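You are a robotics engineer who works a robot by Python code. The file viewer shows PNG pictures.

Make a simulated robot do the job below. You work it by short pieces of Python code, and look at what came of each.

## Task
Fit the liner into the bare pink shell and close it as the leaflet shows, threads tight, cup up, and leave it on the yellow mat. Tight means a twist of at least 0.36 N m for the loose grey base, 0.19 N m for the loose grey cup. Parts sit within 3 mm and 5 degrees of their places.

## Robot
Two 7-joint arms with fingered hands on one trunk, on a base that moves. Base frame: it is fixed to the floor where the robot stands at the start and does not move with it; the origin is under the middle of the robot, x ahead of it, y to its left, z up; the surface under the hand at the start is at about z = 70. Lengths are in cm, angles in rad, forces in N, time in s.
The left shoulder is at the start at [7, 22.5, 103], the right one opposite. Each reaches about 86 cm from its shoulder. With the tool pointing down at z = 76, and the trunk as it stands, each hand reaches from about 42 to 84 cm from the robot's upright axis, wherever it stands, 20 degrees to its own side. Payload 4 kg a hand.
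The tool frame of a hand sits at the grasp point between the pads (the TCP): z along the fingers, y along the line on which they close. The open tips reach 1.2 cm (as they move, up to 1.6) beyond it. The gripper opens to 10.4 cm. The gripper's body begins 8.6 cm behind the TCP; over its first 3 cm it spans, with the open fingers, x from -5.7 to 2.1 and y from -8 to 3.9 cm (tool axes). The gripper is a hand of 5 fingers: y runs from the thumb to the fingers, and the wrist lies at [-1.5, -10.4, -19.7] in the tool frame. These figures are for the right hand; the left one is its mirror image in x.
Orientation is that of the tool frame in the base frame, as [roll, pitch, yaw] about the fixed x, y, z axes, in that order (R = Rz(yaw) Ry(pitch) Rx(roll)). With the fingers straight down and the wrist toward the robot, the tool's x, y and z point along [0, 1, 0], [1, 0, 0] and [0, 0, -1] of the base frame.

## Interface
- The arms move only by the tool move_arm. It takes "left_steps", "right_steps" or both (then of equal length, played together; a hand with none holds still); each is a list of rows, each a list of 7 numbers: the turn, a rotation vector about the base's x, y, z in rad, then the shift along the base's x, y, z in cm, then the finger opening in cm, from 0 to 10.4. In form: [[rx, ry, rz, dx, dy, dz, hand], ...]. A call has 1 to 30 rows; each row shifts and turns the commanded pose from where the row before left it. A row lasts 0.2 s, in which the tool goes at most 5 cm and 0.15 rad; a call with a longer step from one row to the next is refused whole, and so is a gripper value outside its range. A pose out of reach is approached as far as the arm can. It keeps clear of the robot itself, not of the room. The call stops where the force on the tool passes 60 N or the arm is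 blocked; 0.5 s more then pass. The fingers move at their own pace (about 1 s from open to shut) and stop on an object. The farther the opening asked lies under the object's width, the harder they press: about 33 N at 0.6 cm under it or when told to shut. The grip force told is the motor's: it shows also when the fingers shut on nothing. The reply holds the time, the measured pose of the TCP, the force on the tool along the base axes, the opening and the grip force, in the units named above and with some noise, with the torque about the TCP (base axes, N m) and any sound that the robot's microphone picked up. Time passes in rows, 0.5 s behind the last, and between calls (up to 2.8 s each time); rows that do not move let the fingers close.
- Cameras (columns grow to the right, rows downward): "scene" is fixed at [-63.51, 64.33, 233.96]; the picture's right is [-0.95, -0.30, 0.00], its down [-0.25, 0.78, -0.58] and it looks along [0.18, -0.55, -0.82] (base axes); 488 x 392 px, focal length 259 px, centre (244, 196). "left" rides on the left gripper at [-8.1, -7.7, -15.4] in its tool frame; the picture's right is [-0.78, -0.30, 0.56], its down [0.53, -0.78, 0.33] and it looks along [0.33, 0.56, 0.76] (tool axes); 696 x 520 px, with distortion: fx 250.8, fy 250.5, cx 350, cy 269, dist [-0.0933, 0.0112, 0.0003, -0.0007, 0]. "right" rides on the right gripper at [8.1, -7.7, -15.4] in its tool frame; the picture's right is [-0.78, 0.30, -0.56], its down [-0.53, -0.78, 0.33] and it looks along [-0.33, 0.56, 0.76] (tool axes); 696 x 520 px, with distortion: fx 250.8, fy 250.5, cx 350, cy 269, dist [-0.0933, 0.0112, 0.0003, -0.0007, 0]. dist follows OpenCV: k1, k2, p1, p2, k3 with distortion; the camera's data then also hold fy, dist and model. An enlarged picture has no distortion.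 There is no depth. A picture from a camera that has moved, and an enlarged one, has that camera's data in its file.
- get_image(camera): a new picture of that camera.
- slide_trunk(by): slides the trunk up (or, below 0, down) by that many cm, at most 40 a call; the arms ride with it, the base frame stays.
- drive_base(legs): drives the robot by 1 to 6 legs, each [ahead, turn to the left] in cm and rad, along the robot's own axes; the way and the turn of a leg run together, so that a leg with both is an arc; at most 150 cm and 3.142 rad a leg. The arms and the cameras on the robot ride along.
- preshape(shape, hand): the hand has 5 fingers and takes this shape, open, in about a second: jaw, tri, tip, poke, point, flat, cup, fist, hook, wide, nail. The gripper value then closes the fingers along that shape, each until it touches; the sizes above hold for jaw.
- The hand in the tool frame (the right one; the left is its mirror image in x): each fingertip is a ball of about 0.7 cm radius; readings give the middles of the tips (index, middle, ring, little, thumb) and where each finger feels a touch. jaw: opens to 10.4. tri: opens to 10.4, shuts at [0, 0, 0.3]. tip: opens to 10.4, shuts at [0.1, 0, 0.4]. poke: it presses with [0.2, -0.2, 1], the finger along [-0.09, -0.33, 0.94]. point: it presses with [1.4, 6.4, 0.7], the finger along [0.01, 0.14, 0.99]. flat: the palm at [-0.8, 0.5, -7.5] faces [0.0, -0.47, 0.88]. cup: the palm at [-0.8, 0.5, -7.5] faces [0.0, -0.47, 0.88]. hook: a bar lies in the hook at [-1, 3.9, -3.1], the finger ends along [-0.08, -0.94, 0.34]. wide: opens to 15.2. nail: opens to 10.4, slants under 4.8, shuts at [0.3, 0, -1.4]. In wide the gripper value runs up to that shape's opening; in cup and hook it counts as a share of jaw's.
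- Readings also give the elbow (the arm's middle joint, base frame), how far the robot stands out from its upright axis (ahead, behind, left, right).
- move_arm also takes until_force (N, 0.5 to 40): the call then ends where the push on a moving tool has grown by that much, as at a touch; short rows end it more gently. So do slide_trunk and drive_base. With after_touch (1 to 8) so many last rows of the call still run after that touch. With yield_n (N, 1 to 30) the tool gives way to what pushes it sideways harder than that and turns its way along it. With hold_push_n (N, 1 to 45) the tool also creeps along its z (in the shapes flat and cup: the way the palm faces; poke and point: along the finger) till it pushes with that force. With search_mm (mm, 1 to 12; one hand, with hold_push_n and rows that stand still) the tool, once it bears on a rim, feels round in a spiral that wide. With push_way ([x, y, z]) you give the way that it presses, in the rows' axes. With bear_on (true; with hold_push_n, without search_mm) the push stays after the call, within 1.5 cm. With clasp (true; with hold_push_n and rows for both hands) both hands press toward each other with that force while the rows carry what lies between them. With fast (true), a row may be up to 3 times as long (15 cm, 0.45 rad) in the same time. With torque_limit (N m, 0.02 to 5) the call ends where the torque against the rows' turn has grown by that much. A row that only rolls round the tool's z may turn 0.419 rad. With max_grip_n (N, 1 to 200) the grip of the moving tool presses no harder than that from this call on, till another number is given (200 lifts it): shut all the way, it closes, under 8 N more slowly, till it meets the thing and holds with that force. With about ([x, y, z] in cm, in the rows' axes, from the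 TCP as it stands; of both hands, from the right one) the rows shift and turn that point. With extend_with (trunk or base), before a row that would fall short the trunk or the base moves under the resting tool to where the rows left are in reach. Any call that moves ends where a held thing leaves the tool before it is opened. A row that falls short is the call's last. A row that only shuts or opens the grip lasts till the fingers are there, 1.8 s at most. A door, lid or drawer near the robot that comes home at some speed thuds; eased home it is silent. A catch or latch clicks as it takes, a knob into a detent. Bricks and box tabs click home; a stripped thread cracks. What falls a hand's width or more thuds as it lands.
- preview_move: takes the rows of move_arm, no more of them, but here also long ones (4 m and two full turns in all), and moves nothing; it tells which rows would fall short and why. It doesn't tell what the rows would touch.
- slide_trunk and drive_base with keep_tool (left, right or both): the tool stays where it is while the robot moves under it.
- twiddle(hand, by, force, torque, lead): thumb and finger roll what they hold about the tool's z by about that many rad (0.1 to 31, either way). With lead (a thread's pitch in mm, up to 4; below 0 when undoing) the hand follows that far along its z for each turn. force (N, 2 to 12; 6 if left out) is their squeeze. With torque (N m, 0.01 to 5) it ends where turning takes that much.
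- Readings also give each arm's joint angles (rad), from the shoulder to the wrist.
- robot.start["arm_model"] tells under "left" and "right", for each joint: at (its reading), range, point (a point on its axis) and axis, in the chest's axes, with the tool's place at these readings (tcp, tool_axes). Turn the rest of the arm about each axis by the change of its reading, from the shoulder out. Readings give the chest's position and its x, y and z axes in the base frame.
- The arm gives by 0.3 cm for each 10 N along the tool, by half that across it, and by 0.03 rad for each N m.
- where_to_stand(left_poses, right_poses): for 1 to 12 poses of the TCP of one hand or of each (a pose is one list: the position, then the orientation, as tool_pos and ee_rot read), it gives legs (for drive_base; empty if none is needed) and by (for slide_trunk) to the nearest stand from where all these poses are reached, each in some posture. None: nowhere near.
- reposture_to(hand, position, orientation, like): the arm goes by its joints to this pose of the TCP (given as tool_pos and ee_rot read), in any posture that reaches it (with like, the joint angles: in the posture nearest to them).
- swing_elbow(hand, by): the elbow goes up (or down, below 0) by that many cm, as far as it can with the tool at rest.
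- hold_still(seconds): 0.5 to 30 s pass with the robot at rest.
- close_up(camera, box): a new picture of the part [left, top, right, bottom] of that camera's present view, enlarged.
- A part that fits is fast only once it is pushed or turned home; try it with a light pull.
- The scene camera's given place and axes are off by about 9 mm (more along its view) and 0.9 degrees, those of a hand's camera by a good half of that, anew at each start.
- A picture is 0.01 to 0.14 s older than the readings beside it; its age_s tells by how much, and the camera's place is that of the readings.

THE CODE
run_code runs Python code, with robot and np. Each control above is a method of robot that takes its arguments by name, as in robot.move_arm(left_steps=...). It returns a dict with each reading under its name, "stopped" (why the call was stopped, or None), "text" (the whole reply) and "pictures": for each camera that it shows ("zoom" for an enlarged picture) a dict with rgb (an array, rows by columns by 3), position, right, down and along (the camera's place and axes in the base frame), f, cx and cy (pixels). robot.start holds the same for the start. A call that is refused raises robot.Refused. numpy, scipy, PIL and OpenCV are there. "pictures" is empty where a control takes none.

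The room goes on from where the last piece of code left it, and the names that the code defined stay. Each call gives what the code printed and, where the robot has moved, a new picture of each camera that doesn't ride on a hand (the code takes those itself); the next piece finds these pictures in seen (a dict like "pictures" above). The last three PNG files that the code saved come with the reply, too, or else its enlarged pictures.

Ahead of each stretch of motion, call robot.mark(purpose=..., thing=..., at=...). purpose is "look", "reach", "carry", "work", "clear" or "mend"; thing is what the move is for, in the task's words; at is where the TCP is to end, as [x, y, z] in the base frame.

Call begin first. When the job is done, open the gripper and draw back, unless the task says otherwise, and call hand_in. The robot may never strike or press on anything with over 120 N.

Request:
begin()

```text
The code runs in /workdir/runs/start0.
time: 0.0
left_tool_pos: [57.0, 22.36, 100.48]
left_ee_rot: [-3.141, -0.001, 1.57]
left_wrist_force: [-0.6, 0.7, 0.3]
left_wrist_torque: [-0.02, 0.01, -0.03]
left_width: 10.34
left_grasp_force: 0.0
left_shape: jaw
left_fingertips: [[-0.62, 5.87, 0.26], [1.12, 5.89, 0.41], [2.83, 6.0, -0.01], [4.26, 5.69, -1.9], [0.09, -5.86, 0.17]]
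left_joint angles: [1.267, 0.574, -0.531, 1.798, 0.843, -2.011, 0.635]
left_elbow: [34.61, 39.42, 96.01]
right_tool_pos: [49.58, -32.28, 109.61]
right_ee_rot: [3.141, 0.0, 1.571]
right_wrist_force: [0.3, 0.1, -0.4]
right_wrist_torque: [0.0, -0.03, 0.01]
right_width: 10.36
right_grasp_force: 0.1
right_shape: jaw
right_fingertips: [[0.57, 5.79, 0.25], [-1.01, 5.9, 0.31], [-2.88, 5.89, 0.04], [-4.36, 5.59, -1.89], [0.03, -5.9, 0.22]]
right_joint angles: [-0.136, 2.26, 0.525, 1.796, 1.986, -1.129, 0.564]
right_elbow: [11.72, -47.4, 124.34]
trunk travel left (down, up): [-52.5, 41.5]
robot x, y, heading: [0.43, 0.17, 0.001]
stands out: [64.5, 27.0, 47.5, 55.4]
chest position: [0.03, -0.03, 103.05]
chest axes: [[1.0, 0.0, -0.0002], [0.0, 1.0, 0.0], [0.0002, 0.0, 1.0]]
at 0 s; pictures: scene
```

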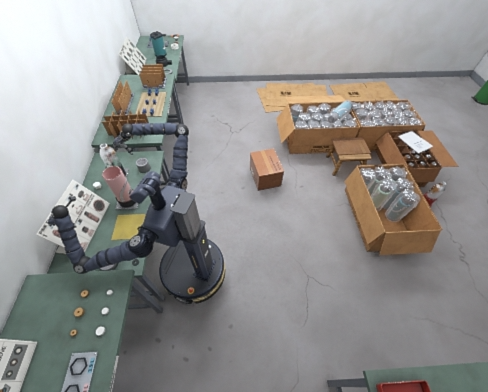

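```python
from PIL import Image
import cv2
def save(p,name):
    Image.fromarray(np.asarray(p['rgb']).astype('uint8')).save(name)
print(robot.start.keys())
z=robot.close_up(camera='scene',box=[30,130,190,290]); save(z['pictures']['zoom'],'a.png')
print({k:v for k,v in z['pictures']['zoom'].items() if k!='rgb'}, z['pictures']['zoom']['rgb'].shape)
l=robot.get_image(camera='left'); save(l['pictures']['left'],'l.png')
r=robot.get_image(camera='right'); save(r['pictures']['right'],'r.png')
print({k:v for k,v in l['pictures']['left'].items() if k!='rgb'})
print({k:v for k,v in r['pictures']['right'].items() if k!='rgb'})
print(robot.start['arm_model'])
```

```text
dict_keys(['stopped', 'text', 'time', 'left_tool_pos', 'left_ee_rot', 'left_wrist_force', 'left_wrist_torque', 'left_width', 'left_grasp_force', 'left_shape', 'left_fingertips', 'left_joint angles', 'left_elbow', 'right_tool_pos', 'right_ee_rot', 'right_wrist_force', 'right_wrist_torque', 'right_width', 'right_grasp_force', 'right_shape', 'right_fingertips', 'right_joint angles', 'right_elbow', 'trunk travel left (down, up)', 'robot x, y, heading', 'stands out', 'chest position', 'chest axes', 'pictures', 'arm_model'])
{'position': array([-63.51,  64.33, 233.96]), 'right': array([-0.9528, -0.3038,  0.    ]), 'down': array([-0.2476,  0.7767, -0.5792]), 'along': array([ 0.1759, -0.5518, -0.8152]), 'f': 634.8, 'cx': 572.3, 'cy': 161.7, 'age_s': 0.014} (392, 488, 3)
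{'position': array([ 49.25,  14.18, 115.82]), 'right': array([-0.2972, -0.776 , -0.5563]), 'down': array([-0.7773,  0.535 , -0.3309]), 'along': array([ 0.5545,  0.3341, -0.7622]), 'f': 250.8, 'cx': 350.0, 'cy': 269.0, 'fy': 250.5, 'dist': array([-0.0933,  0.0112,  0.0003, -0.0007,  0.    ]), 'model': 'radial', 'age_s': 0.02}
{'position': array([ 42.09, -24.11, 124.99]), 'right': array([ 0.296 , -0.7775,  0.5549]), 'down': array([-0.7769, -0.5339, -0.3336]), 'along': array([ 0.5557, -0.3324, -0.7621]), 'f': 250.8, 'cx': 350.0, 'cy': 269.0, 'fy': 250.5, 'dist': array([-0.0933,  0.0112,  0.0003, -0.0007,  0.    ]), 'model': 'radial', 'age_s': 0.03}
{'left': {'at': [1.26693, 0.57386, -0.5311, 1.79804, 0.8423, -2.0101, 0.63513], 'range': [[-1.15192, 2.96706], [-0.40143, 2.56563], [-2.56563, 2.56563], [0.03491, 2.51327], [-2.86234, 2.86234], [-2.00713, 2.00713], [-3.00197, 3.00197]], 'point': [[6.98, 15.5, 0.01], [6.98, 22.5, 0.01], [14.92, 27.88, -2.48], [34.47, 39.57, -6.8], [39.5, 35.11, 0.76], [46.38, 23.8, 17.16], [49.69, 23.8, 12.77]], 'axis': [[0.0, -1.0, 0.0], [0.2991, 0.0, 0.9542], [-0.8013, -0.5429, 0.2512], [0.2952, -0.7241, -0.6233], [-0.3264, 0.5367, -0.7781], [-0.4736, -0.8053, -0.3568], [-0.6016, -0.0001, 0.7988]], 'slides': [False, False, False, False, False, False, False], 'tcp': [56.82, 22.3, -2.56], 'tool_axes': [[-0.0005, 1.0, -0.0002], [1.0, 0.0005, -0.0002], [-0.0002, -0.0002, -1.0]]}, 'right': {'at': [-0.13683, 2.26003, 0.52552, 1.79577, 1.98653, -1.1287, 0.56392], 'range': [[-1.15192, 2.96706], [-0.40143, 2.56563], [-2.56563, 2.56563], [0.03491, 2.51327], [-2.86234, 2.86234], [-2.00713, 2.00713], [-3.00197, 3.00197]], 'point': [[6.98, -15.5, 0.01], [6.98, -22.5, 0.01], [7.84, -30.14, 6.25], [11.66, -47.32, 21.33], [20.84, -43.89, 23.85], [39.13, -33.71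, 26.35], [42.44, -33.7, 21.96]], 'axis': [[0.0, -1.0, 0.0], [-0.9907, 0.0, 0.1362], [0.0866, -0.7717, 0.6301], [-0.4061, 0.5502, 0.7296], [0.8674, 0.4832, 0.1184], [0.4269, -0.8452, 0.3215], [0.6021, 0.0004, -0.7984]], 'slides': [False, False, False, False, False, False, False], 'tcp': [49.58, -32.2, 6.63], 'tool_axes': [[-0.0002, 1.0, 0.0003], [1.0, 0.0002, 0.0003], [0.0003, 0.0003, -1.0]]}}
at 0 s; pictures: a.png, l.png, r.png
```

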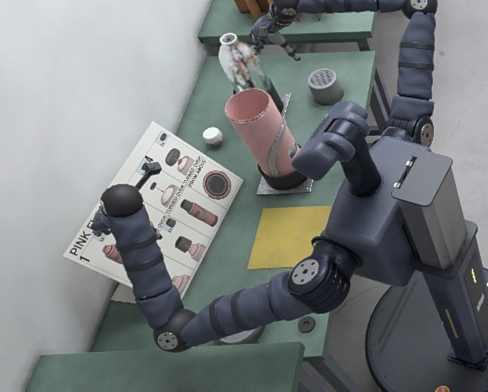

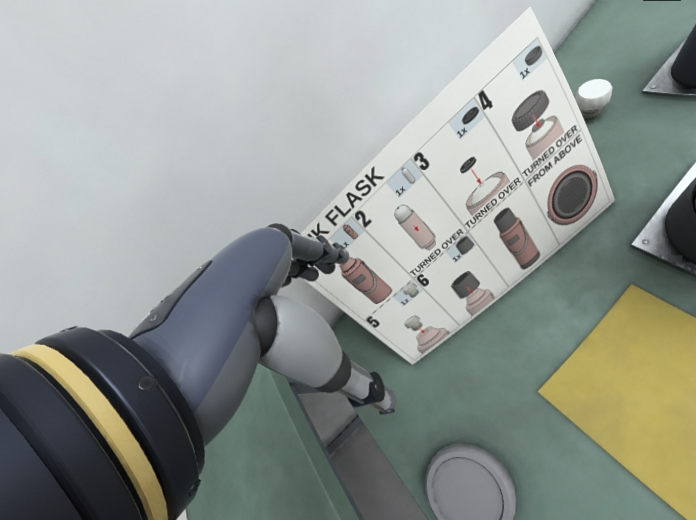

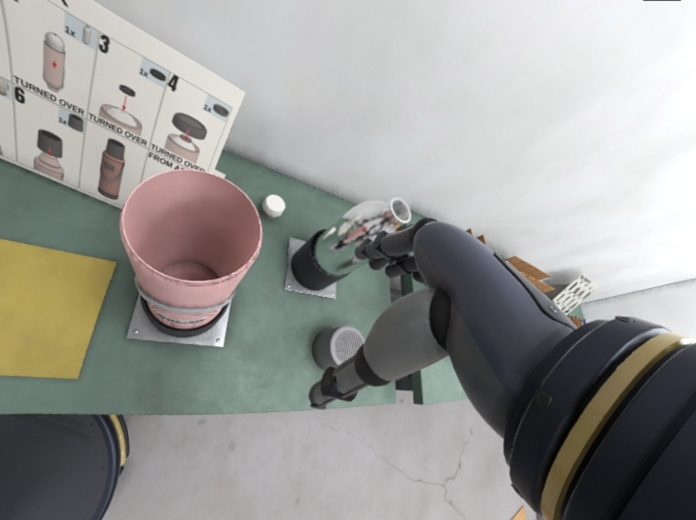

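```python
z=robot.close_up(camera='left',box=[290,0,630,370]); save(z['pictures']['zoom'],'a.png')
print(z['pictures']['zoom']['rgb'].shape)
z=robot.close_up(camera='left',box=[430,20,630,250]); save(z['pictures']['zoom'],'b.png')
z=robot.close_up(camera='left',box=[320,170,520,370]); save(z['pictures']['zoom'],'c.png')
```

```text
(517, 696, 3)
at 0 s; pictures: a.png, b.png, c.png
```

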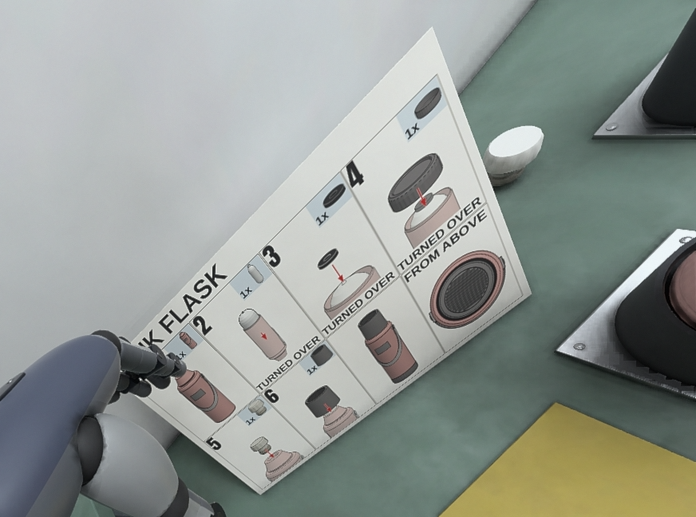

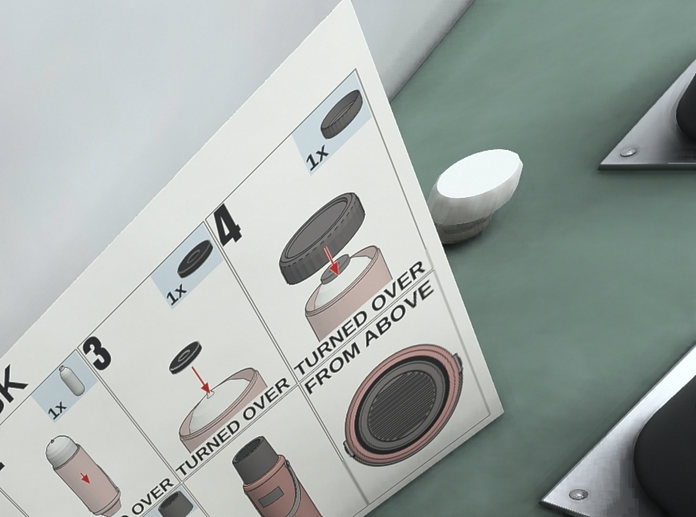

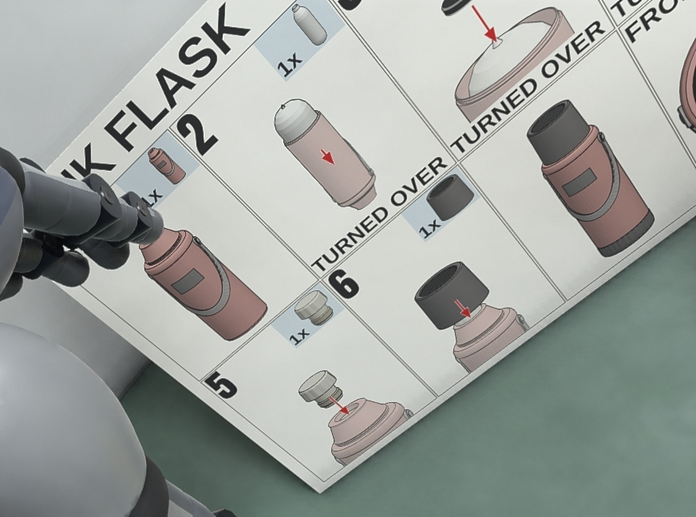

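```python
z=robot.close_up(camera='right',box=[100,150,290,360]); save(z['pictures']['zoom'],'a.png')
z=robot.close_up(camera='right',box=[250,180,430,380]); save(z['pictures']['zoom'],'b.png')
z=robot.close_up(camera='right',box=[0,0,260,210]); save(z['pictures']['zoom'],'c.png')
```

```text
at 0 s; pictures: a.png, b.png, c.png
```

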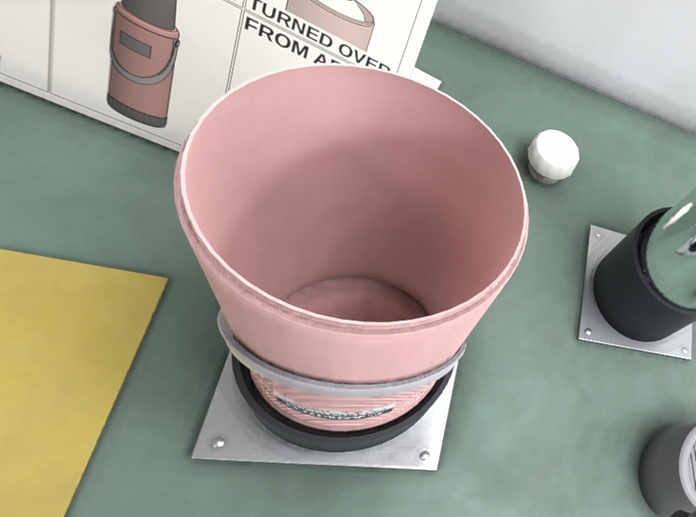

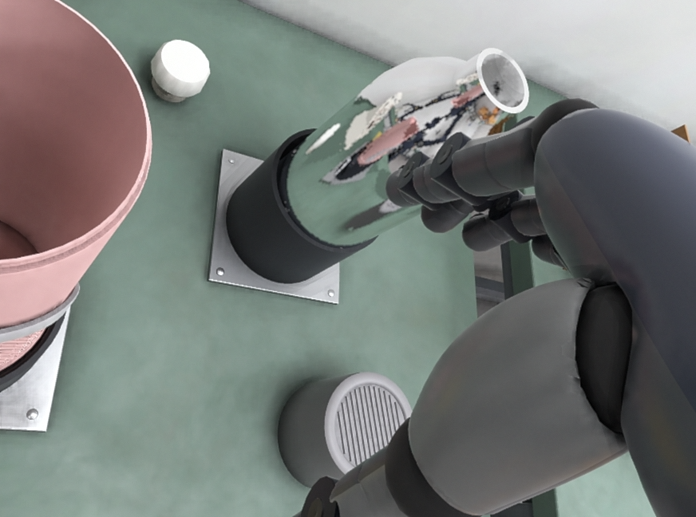

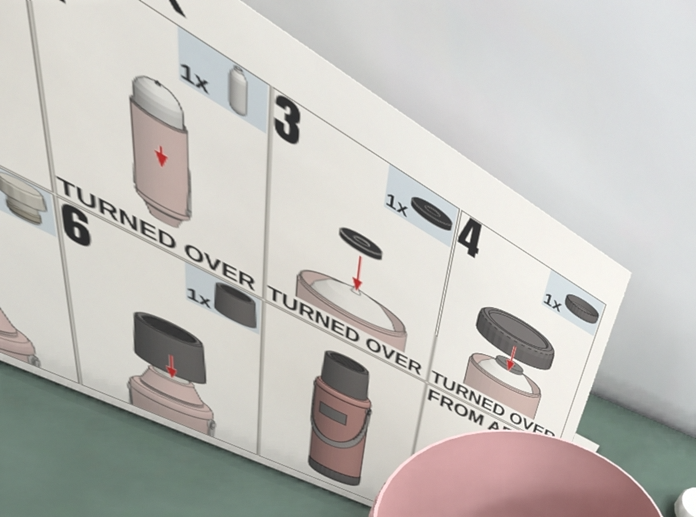

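```python
z=robot.close_up(camera='scene',box=[80,135,165,215]); save(z['pictures']['zoom'],'a.png')
z=robot.close_up(camera='scene',box=[75,210,160,285]); save(z['pictures']['zoom'],'b.png')
z=robot.close_up(camera='left',box=[400,400,560,520]); save(z['pictures']['zoom'],'c.png')
```

```text
at 0 s; pictures: a.png, b.png, c.png
```

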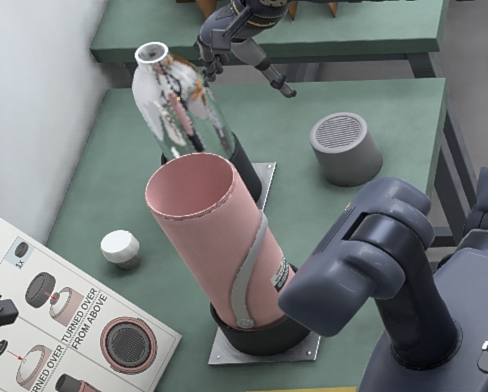

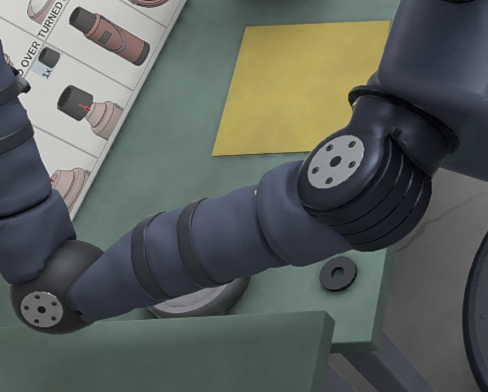

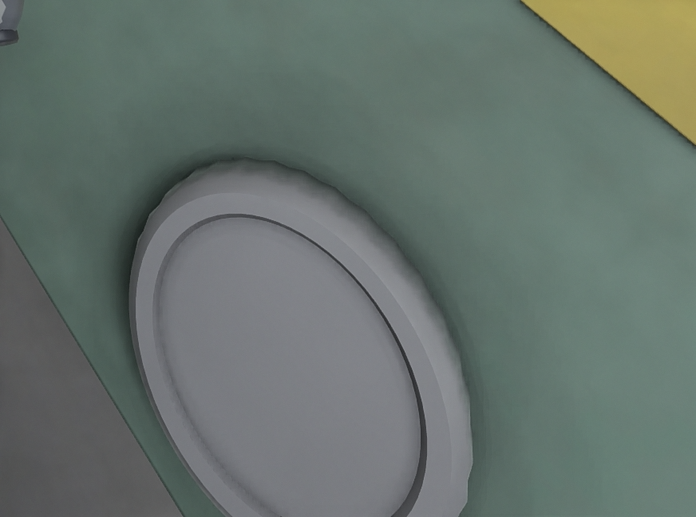

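```python
from scipy.spatial.transform import Rotation as Rot
from scipy.optimize import least_squares
np.set_printoptions(precision=2,suppress=True,linewidth=160)
def ray(p,u,v):
    if 'dist' in p and p.get('dist') is not None and np.any(np.asarray(p['dist'])!=0):
        K=np.array([[p['f'],0,p['cx']],[0,p.get('fy',p['f']),p['cy']],[0,0,1]])
        q=cv2.undistortPointsIter(np.array([[[u,v]]],float),K,np.asarray(p['dist'],float),None,None,(cv2.TERM_CRITERIA_COUNT|cv2.TERM_CRITERIA_EPS,100,1e-9))[0,0]
        x,y=q
    else:
        x=(u-p['cx'])/p['f']; y=(v-p['cy'])/p.get('fy',p['f'])
    d=np.asarray(p['along'])+x*np.asarray(p['right'])+y*np.asarray(p['down'])
    return np.asarray(p['position'],float),d/np.linalg.norm(d)
def onz(p,u,v,z):
    o,d=ray(p,u,v); return o+d*(z-o[2])/d[2]
def proj(p,X):
    X=np.atleast_2d(X)-np.asarray(p['position'])
    zc=X@np.asarray(p['along']); x=X@np.asarray(p['right'])/zc; y=X@np.asarray(p['down'])/zc
    if 'dist' in p and p.get('dist') is not None:
        k1,k2,p1,p2,k3=p['dist']; r2=x*x+y*y; s=1+k1*r2+k2*r2**2+k3*r2**3
        x,y=x*s+2*p1*x*y+p2*(r2+2*x*x), y*s+p1*(r2+2*y*y)+2*p2*x*y
    return np.c_[p['cx']+p['f']*x,p['cy']+p.get('fy',p['f'])*y]
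def tri(obs):
    A=np.zeros((3,3));b=np.zeros(3);rs=[]
    for p,u,v in obs:
        o,d=ray(p,u,v); M=np.eye(3)-np.outer(d,d); A+=M;b+=M@o; rs.append((o,M))
    X=np.linalg.solve(A,b)
    return X,[round(float(np.linalg.norm(M@(X-o))),2) for o,M in rs]
def zoom(cam,box,name=None):
    p=robot.close_up(camera=cam,box=box)['pictures']['zoom']
    if name: save(p,name)
    return p
def big(p,name,s=2,grid=50):
    im=cv2.resize(np.asarray(p['rgb']).astype('uint8'),None,fx=s,fy=s,interpolation=cv2.INTER_CUBIC)
    Image.fromarray(im).save(name)
L0=l['pictures']['left'];R0=r['pictures']['right']
S1=zoom('scene',[80,135,165,215]); S2=zoom('scene',[75,210,160,285])
Ra=zoom('right',[100,150,290,360]); Rb=zoom('right',[250,180,430,380])
La=zoom('left',[290,0,630,370])
# mat corners
print('mat corner far-right', tri([(L0,632,284),(R0,116,261),(S2,245,27)]))
print('mat corner far-left', tri([(L0,538,391),(S2,212,155)]))
print('mat near right', onz(R0,79,379,70))
print('plate corner', tri([(Ra,192,458),(S1,318,361)]), tri([(La,556,351),(S1,208,363)]))
print('stopper top', tri([(La,516,142),(Ra,553,151),(S1,119,243)]))
print('shell top', tri([(Ra,352,195),(S1,192,185)]))
print('liner top', tri([(Rb,503,80),(S1,151,53)]))
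print('cup top', tri([(Rb,378,425),(S1,338,132)]))
print('pad', onz(S2,338,272,70.5), 'base', onz(L0,470,495,72))
print('table edge', onz(R0,200,414,70),onz(R0,390,405,70))
```

```text
mat corner far-right (array([53.79, -3.46, 70.81]), [1.51, 0.93, 2.19])
mat corner far-left (array([46.73, 15.36, 71.31]), [1.78, 1.78])
mat near right [ 35.21 -11.8   70.  ]
plate corner (array([ 44.42, -12.71,  68.51]), [1.17, 1.17]) (array([56.19, -4.51, 76.05]), [1.15, 1.15])
stopper top (array([ 80.97, -20.38,  75.95]), [1.44, 0.93, 2.22])
shell top (array([ 54.28, -17.05, 101.01]), [1.11, 1.11])
liner top (array([ 83.35, -42.58,  95.12]), [0.63, 0.63])
cup top (array([ 59.07, -49.27,  79.1 ]), [1.48, 1.48])
pad [23.39 25.87 70.5 ] base [37.13 28.58 72.  ]
table edge [ 37.33 -31.    70.  ] [ 52.96 -72.81  70.  ]
at 0 s; pictures: 016_zoom.png, 017_zoom.png, 018_zoom.png
```

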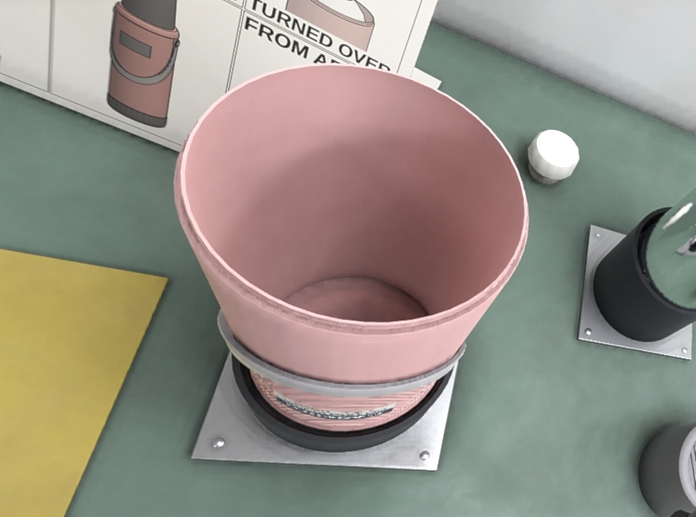

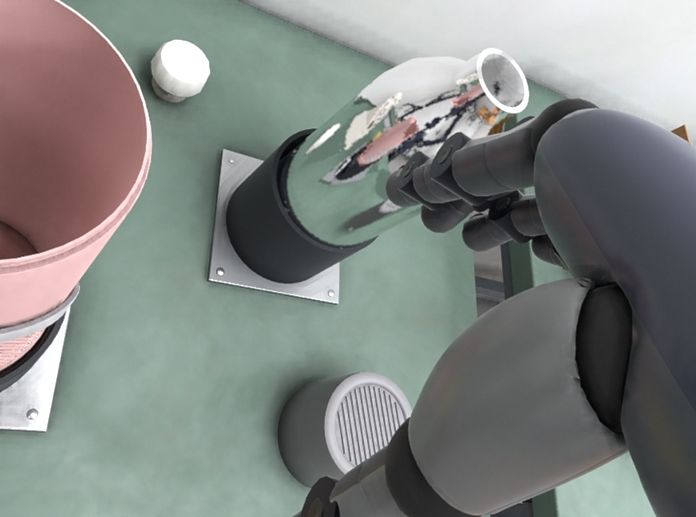

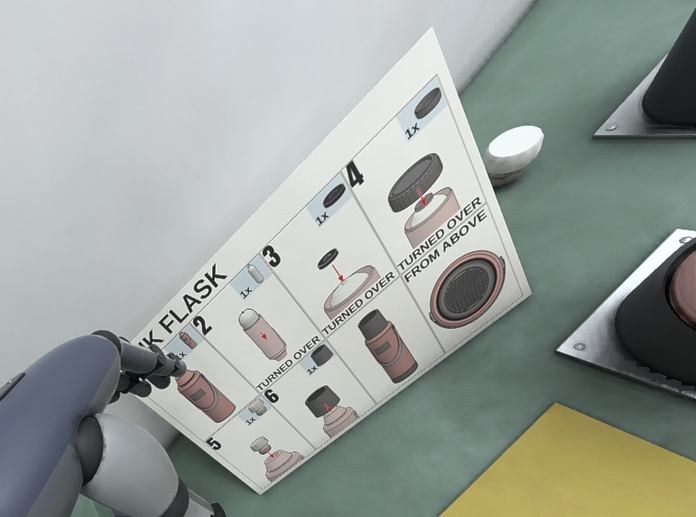

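```python
Lp=zoom('left',[560,30,696,300]); big(Lp,'a.png',1.5)
Lm=zoom('left',[520,230,696,520]); big(Lm,'b.png',1.5)
Rm=zoom('right',[0,220,240,420]); big(Rm,'c.png',1.5)
```

```text
at 0 s; pictures: a.png, b.png, c.png
```

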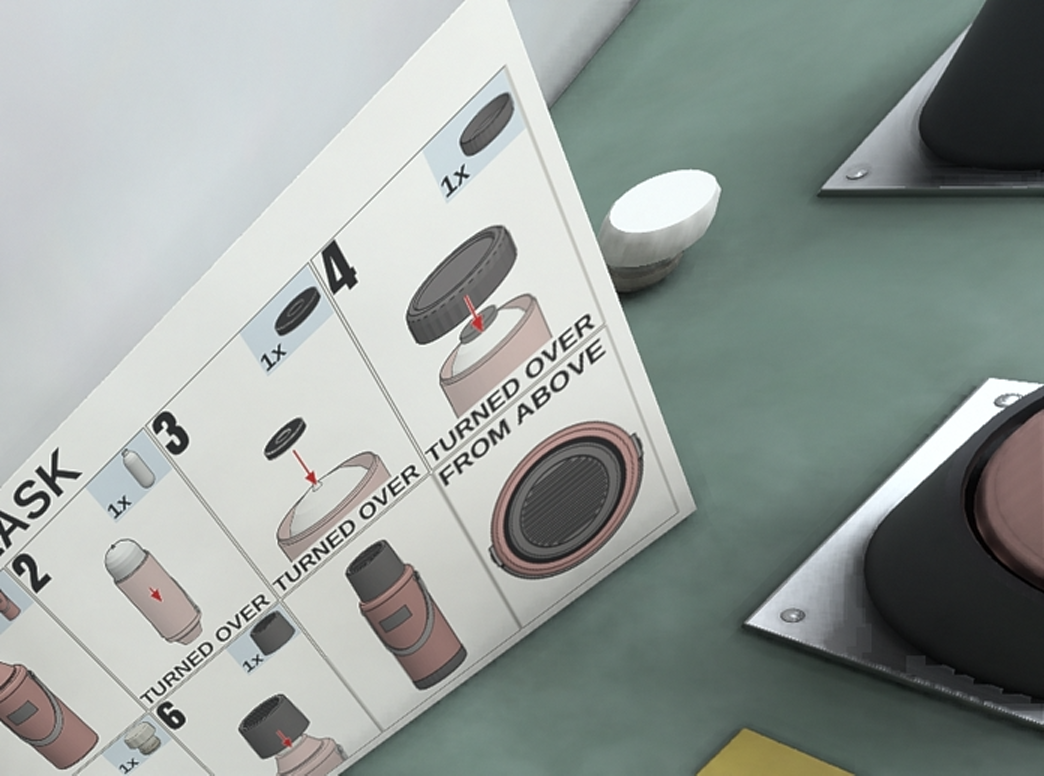

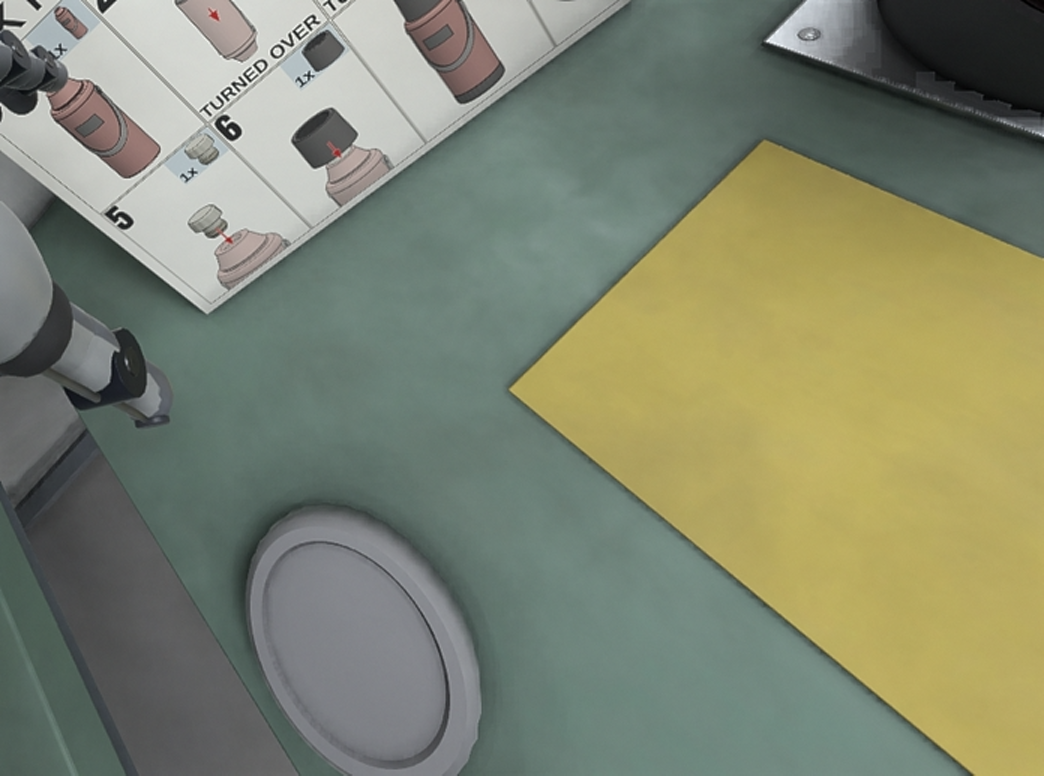

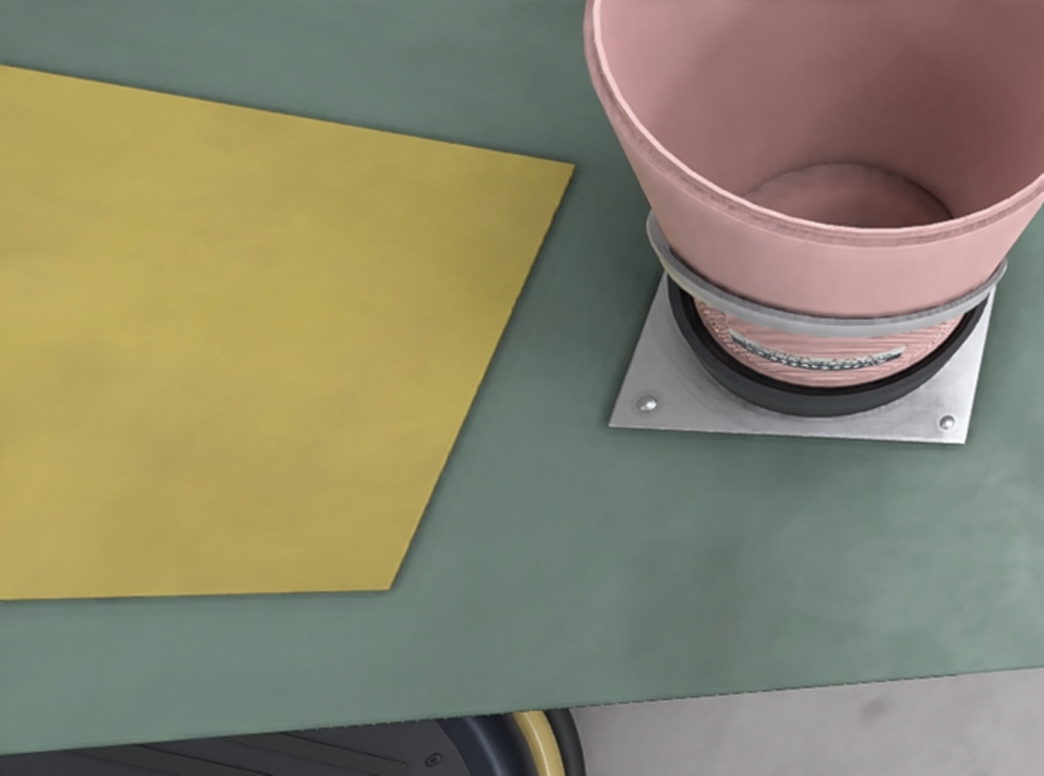

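```python
Rc=zoom('right',[0,0,260,210])
s=1.5
def sc(u,v): return ((u+0.5)/s-0.5,(v+0.5)/s-0.5)
pts={
 'matFR':[('L',Lm,*sc(765,140)),('R',Rm,*sc(574,164)),('S',S2,245,27)],
 'matFL':[('L',Lm,*sc(509,389)),('S',S2,212,155)],
 'plateFLscrew':[('L',Lp,*sc(792,615)),('S',S1,217,358)],
 'plateNLscrew':[('R',Rm,*sc(648,404)),('S',S1,310,353)],
 'lplateFLscrew':[('L',Lp,*sc(856,173)),('R',Rb,231,160)],
 'lplateNRscrew':[('R',Rb,331,293),('S',S1,270,168)],
 'stopper':[('L',Lp,*sc(664,201)),('R',Rb,181,62),('S',S1,119,243)],
 'leafTR':[('L',La,432,27),('R',Rc,631,272)],
 'leafBR':[('L',Lp,*sc(696,510)),('S',S1,181,335)],
 'linertop':[('R',Rb,503,80),('S',S1,151,53)],
}
def adj(p,x):
    q=dict(p); Rr=Rot.from_rotvec(x[3:6])
    q['position']=np.asarray(p['position'])+x[:3]
    for k in('right','down','along'): q[k]=Rr.apply(np.asarray(p[k]))
    return q
names=list(pts)
def res(x):
    c={'L':x[0:6],'R':x[6:12],'S':x[12:18]}; out=[]
    for i,n in enumerate(names):
        X=x[18+3*i:21+3*i]
        for cam,p,u,v in pts[n]:
            e=(proj(adj(p,c[cam]),X)[0]-[u,v])/p['f']/0.0012
            out+=list(e)
    for k,sp,sr in(('L',0.3,0.005),('R',0.3,0.005),('S',0.7,0.012)):
        out+=list(c[k][:3]/sp)+list(c[k][3:]/sr)
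    P={n:x[18+3*i:21+3*i] for i,n in enumerate(names)}
    out+=[(P['matFR'][2]-P['matFL'][2])/0.05,(P['plateFLscrew'][2]-P['plateNLscrew'][2])/0.05,(P['plateFLscrew'][2]-P['lplateFLscrew'][2])/0.05,(P['plateFLscrew'][2]-P['lplateNRscrew'][2])/0.05,(P['plateFLscrew'][2]-P['matFR'][2]-0.3)/0.2,(P['matFR'][2]-70.1)/0.7]
    return np.array(out)
x0=np.r_[np.zeros(18),np.concatenate([tri([(p,u,v) for c,p,u,v in pts[n]])[0] for n in names])]
so=least_squares(res,x0)
CA={'L':so.x[0:6],'R':so.x[6:12],'S':so.x[12:18]}
for k in CA: print(k,CA[k][:3],np.degrees(CA[k][3:]))
for i,n in enumerate(names): print(n,so.x[18+3*i:21+3*i])
print(so.fun)
# leaflet rectification
Lz=zoom('left',[400,10,620,330])
big(Lz,'a.png',1.5)
```

```text
L [0.34 0.1  0.14] [0.27 0.05 0.24]
R [-0.32 -0.07 -0.1 ] [-0.11  0.17 -0.12]
S [-0.1  -0.19 -0.21] [-0.87  0.49 -0.07]
matFR [53.29 -4.6  70.11]
matFL [46.34 14.04 70.11]
plateFLscrew [57.26 -9.77 70.56]
plateNLscrew [ 44.51 -14.76  70.56]
lplateFLscrew [ 78.09 -30.51  70.57]
lplateNRscrew [ 71.25 -46.02  70.56]
stopper [ 80.93 -21.5   75.49]
leafTR [79.34 -8.74 96.46]
leafBR [ 64.43 -11.1   71.15]
linertop [ 75.01 -39.5  101.13]
[ 0.04 -0.26 -0.22 -0.23  1.12  0.04  0.07  0.01 -0.45  0.13 -0.08  0.04  0.6  -0.57 -0.01  0.1  -0.51 -0.11 -0.14  0.    0.09  0.43 -0.12  0.1  -0.35 -0.48
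  0.45  0.7   0.67 -0.93 -0.35 -0.64 -0.32 -0.32 -0.42  0.57  0.03 -0.09 -0.05  0.67  0.19 -0.02  0.03  0.85  1.13  0.34  0.46  0.95  0.16  0.85 -1.07 -0.22
 -0.35 -0.37  0.6  -0.42 -0.14 -0.27 -0.3  -1.27  0.72 -0.1   0.03  0.04 -0.19  0.03  0.73  0.02]
at 0 s; pictures: a.png
```

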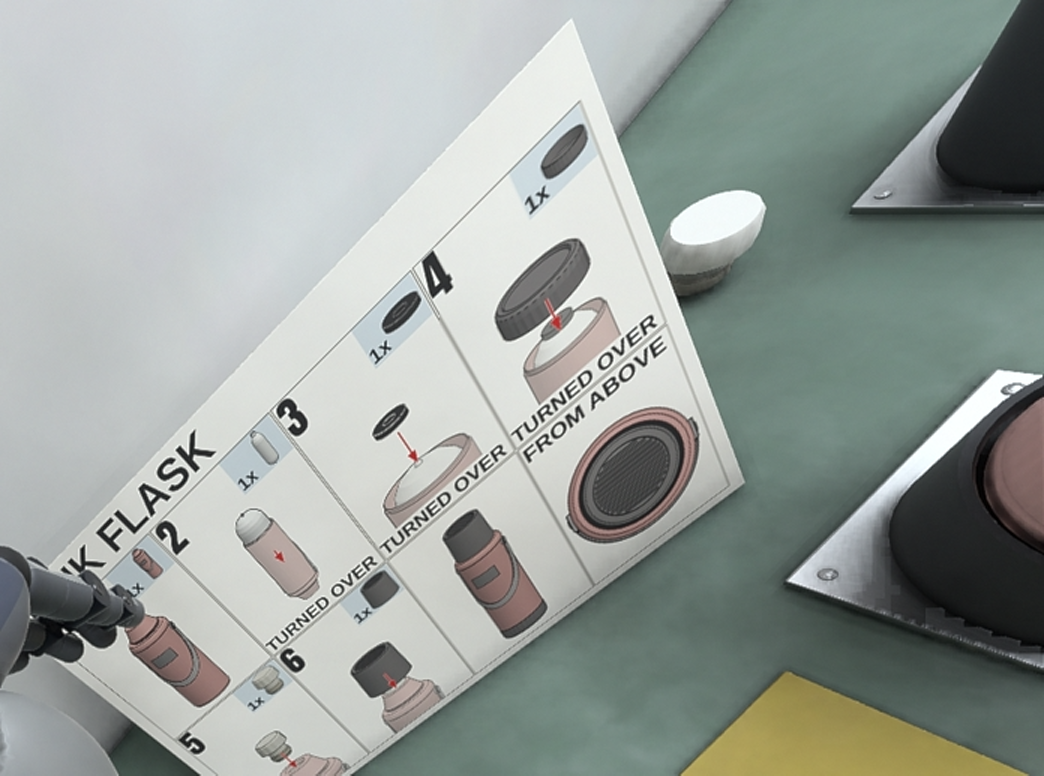

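```python
def A(p,k): return adj(p,CA[k])
TR=np.array([79.34,-8.74,96.46]); BR=np.array([64.43,-11.1,71.15])
BL=onz(A(Lm,'L'),*sc(207,313),71.15)
print(BL,np.linalg.norm(BL-BR),np.linalg.norm(TR-BR),np.dot(BL-BR,TR-BR))
def rect(p,u0,u1,v0,v1,W=1100):
    ex=BR-BL; ey=BR-TR; TL=BL-ey
    H=int(W*(v1-v0)*np.linalg.norm(ey)/((u1-u0)*np.linalg.norm(ex)))
    U,V=np.meshgrid(np.linspace(u0,u1,W),np.linspace(v0,v1,H))
    X=TL+U[...,None]*ex+V[...,None]*ey
    q=proj(p,X.reshape(-1,3)).reshape(H,W,2).astype('float32')
    return cv2.remap(np.asarray(p['rgb']).astype('uint8'),q[...,0],q[...,1],cv2.INTER_CUBIC)
Image.fromarray(rect(A(La,'L'),0,1,0,1)).save('a.png')
z1=zoom('left',[440,60,580,200]); Image.fromarray(rect(A(z1,'L'),0.5,1,0.15,0.6)).save('b.png')
z2=zoom('left',[370,160,470,280]); Image.fromarray(rect(A(z2,'L'),0.25,0.52,0.1,0.6,700)).save('c.png')
```

```text
[57.22 29.51 71.15] 41.24491157090755 29.46987953826753 -11.655190585793232
at 0 s; pictures: a.png, b.png, c.png
```

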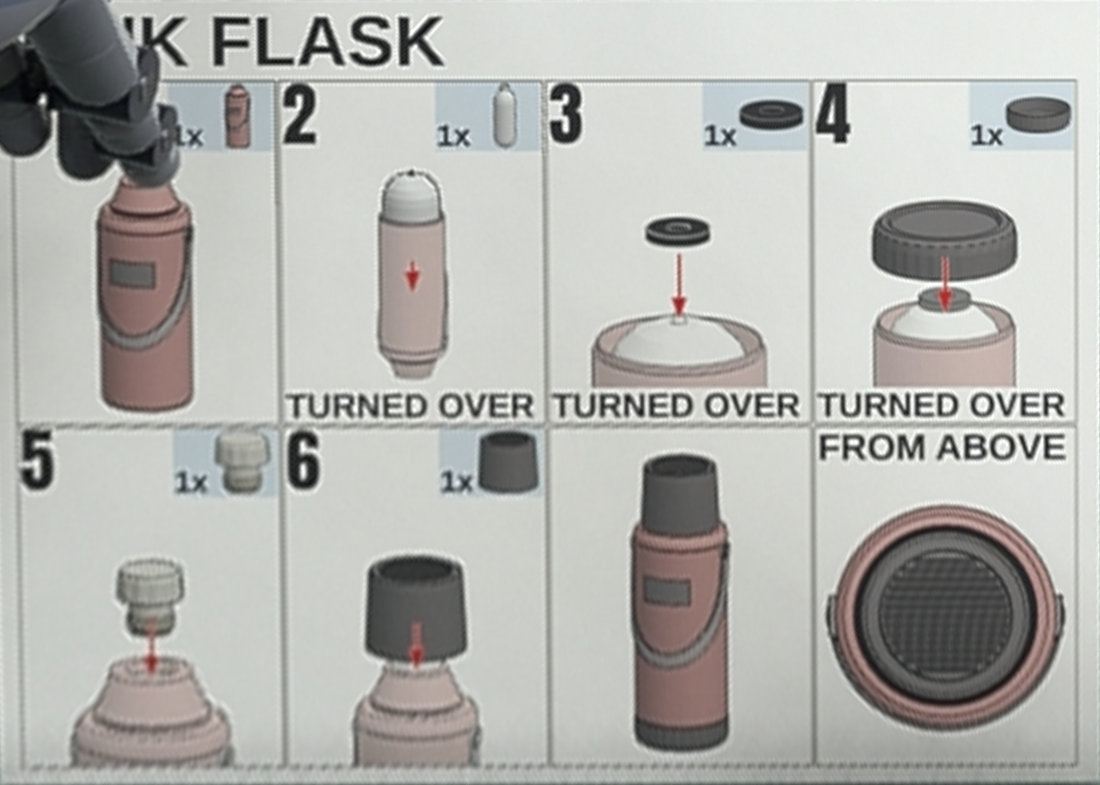

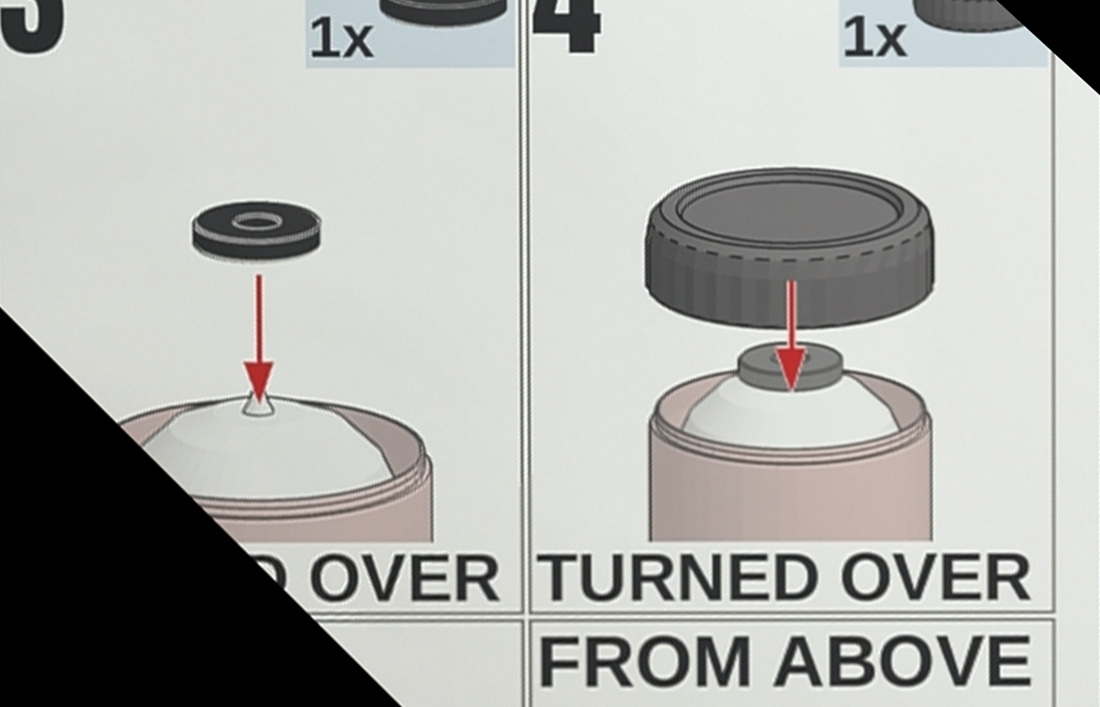

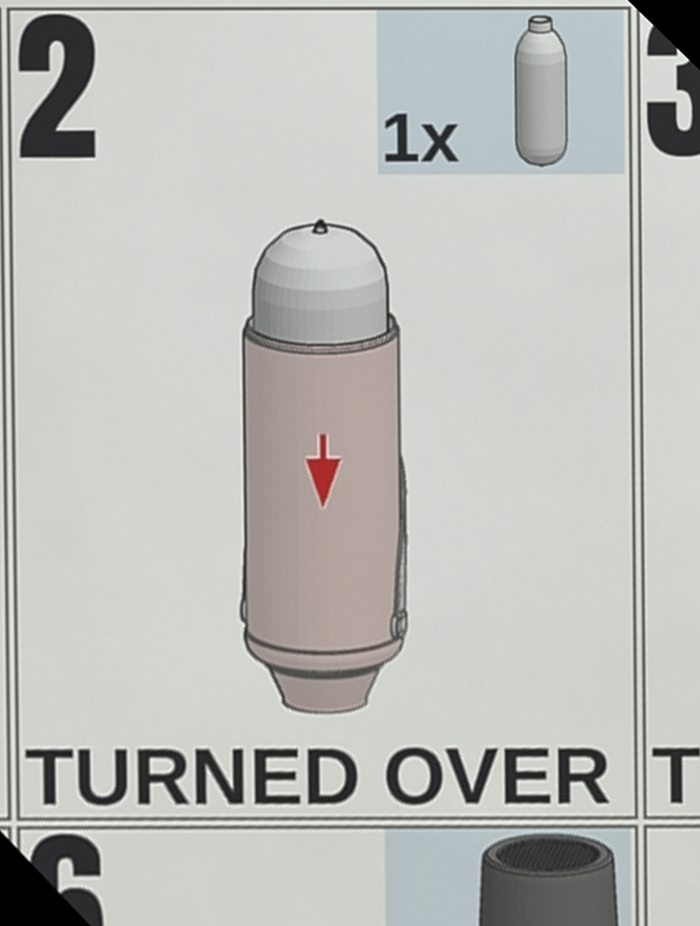

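```python
def circ(c,r,n=200):
    t=np.linspace(0,2*np.pi,n); return np.c_[c[0]+r*np.cos(t),c[1]+r*np.sin(t),np.full(n,c[2])]
def fitc_z(p,uv,z):
    P=np.array([onz(p,u,v,z)[:2] for u,v in uv])
    M=np.c_[2*P,np.ones(len(P))]; s_=np.linalg.lstsq(M,(P**2).sum(1),rcond=None)[0]
    c=s_[:2]; r=np.sqrt(s_[2]+c@c); return c,r,np.std(np.linalg.norm(P-c,axis=1))
def draw(p,curves,name,s=1.5,cols=None):
    im=cv2.resize(np.asarray(p['rgb']).astype('uint8'),None,fx=s,fy=s,interpolation=cv2.INTER_CUBIC).copy()
    for i,C in enumerate(curves):
        q=(proj(p,C)+0.5)*s-0.5
        col=[(255,0,0),(0,255,0),(0,120,255),(255,255,0),(255,0,255),(0,255,255)][i%6]
        if len(q)>1: cv2.polylines(im,[np.round(q*16).astype('int32')],False,col,1,cv2.LINE_AA,4)
        else: cv2.circle(im,tuple(np.round(q[0]).astype(int)),3,col,-1)
    Image.fromarray(im).save(name)
RaA=A(Ra,'R');RbA=A(Rb,'R');S1A=A(S1,'S');S2A=A(S2,'S')
uv=[(181,185),(200,125),(260,80),(340,65),(420,80),(490,130),(527,210),(500,272),(440,311),(370,322),(290,306),(220,259)]
for z in (98,99,100,101,102): print('shell',z,fitc_z(RaA,uv,z), onz(S1A,192,185,z))
uv=[(476,62),(490,48),(512,56),(528,84),(527,104),(514,112),(494,104),(479,82)]
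for z in (98,99,100,101,102): print('liner',z,fitc_z(RbA,uv,z), onz(S1A,151,53,z))
uv=[(325,425),(333,392),(362,373),(395,383),(345,470),(329,447)]
for z in (76,77,78,79,80): print('cup',z,fitc_z(RbA,uv,z), onz(S1A,338,132,z))
```

```text
shell 98 (array([ 55.19, -17.59]), np.float64(6.650280279877565), np.float64(0.08446845410425205)) [ 56.98 -21.2   98.  ]
shell 99 (array([ 54.69, -17.84]), np.float64(6.402933780518755), np.float64(0.08132678555049337)) [ 56.09 -20.57  99.  ]
shell 100 (array([ 54.19, -18.08]), np.float64(6.155587281159479), np.float64(0.0781851169968303)) [ 55.21 -19.94 100.  ]
shell 101 (array([ 53.69, -18.33]), np.float64(5.908240781800333), np.float64(0.07504344844307202)) [ 54.32 -19.32 101.  ]
shell 102 (array([ 53.19, -18.57]), np.float64(5.660894282441372), np.float64(0.0719017798893151)) [ 53.43 -18.69 102.  ]
liner 98 (array([ 79.47, -41.5 ]), np.float64(2.8038883237515124), np.float64(0.11452616568476923)) [ 78.47 -42.17  98.  ]
liner 99 (array([ 78.07, -40.86]), np.float64(2.6996021986147998), np.float64(0.11026654880022016)) [ 77.42 -41.39  99.  ]
liner 100 (array([ 76.66, -40.21]), np.float64(2.5953160734748715), np.float64(0.10600693191567064)) [ 76.37 -40.61 100.  ]
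liner 101 (array([ 75.26, -39.57]), np.float64(2.491029948336434), np.float64(0.10174731503111718)) [ 75.33 -39.82 101.  ]
liner 102 (array([ 73.86, -38.93]), np.float64(2.386743823200255), np.float64(0.09748769814656304)) [ 74.28 -39.04 102.  ]
cup 76 (array([ 59.14, -52.16]), np.float64(4.719198622481178), np.float64(0.05723095964575498)) [ 60.24 -52.88  76.  ]
cup 77 (array([ 58.78, -51.59]), np.float64(4.622664831779058), np.float64(0.05606026904294182)) [ 59.46 -52.13  77.  ]
cup 78 (array([ 58.43, -51.02]), np.float64(4.526131041077384), np.float64(0.0548895784401249)) [ 58.67 -51.39  78.  ]
cup 79 (array([ 58.07, -50.45]), np.float64(4.4295972503753624), np.float64(0.0537188878373109)) [ 57.89 -50.65  79.  ]
cup 80 (array([ 57.72, -49.87]), np.float64(4.3330634596736015), np.float64(0.052548197234491174)) [ 57.1  -49.91  80.  ]
at 0 s; pictures: none, as the robot has not moved
```

```python
Rs=A(zoom('right',[110,160,275,300]),'R')
sh=np.array([53.35,-18.55])
draw(Rs,[circ([*sh,101.7],5.65),circ([*sh,101.0],5.9)],'a.png')
Rl=A(zoom('right',[275,185,425,305]),'R')
li=np.array([74.5,-38.8])
draw(Rl,[circ([*li,101.5],2.4),circ([*li,93],5.0),circ([*li,85],5.0),circ([*li,80],5.0),circ([*li,80],6.0),circ([*li,70.4],6.0)],'b.png')
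Sl=A(zoom('scene',[90,138,150,212]),'S')
draw(Sl,[circ([*li,101.5],2.4),circ([*li,93],5.0),circ([*li,85],5.0),circ([*li,80],6.0),circ([*sh,101.0],5.9),circ([*sh,76],5.9)],'c.png',2)
```

```text
at 0 s; pictures: a.png, b.png, c.png
```

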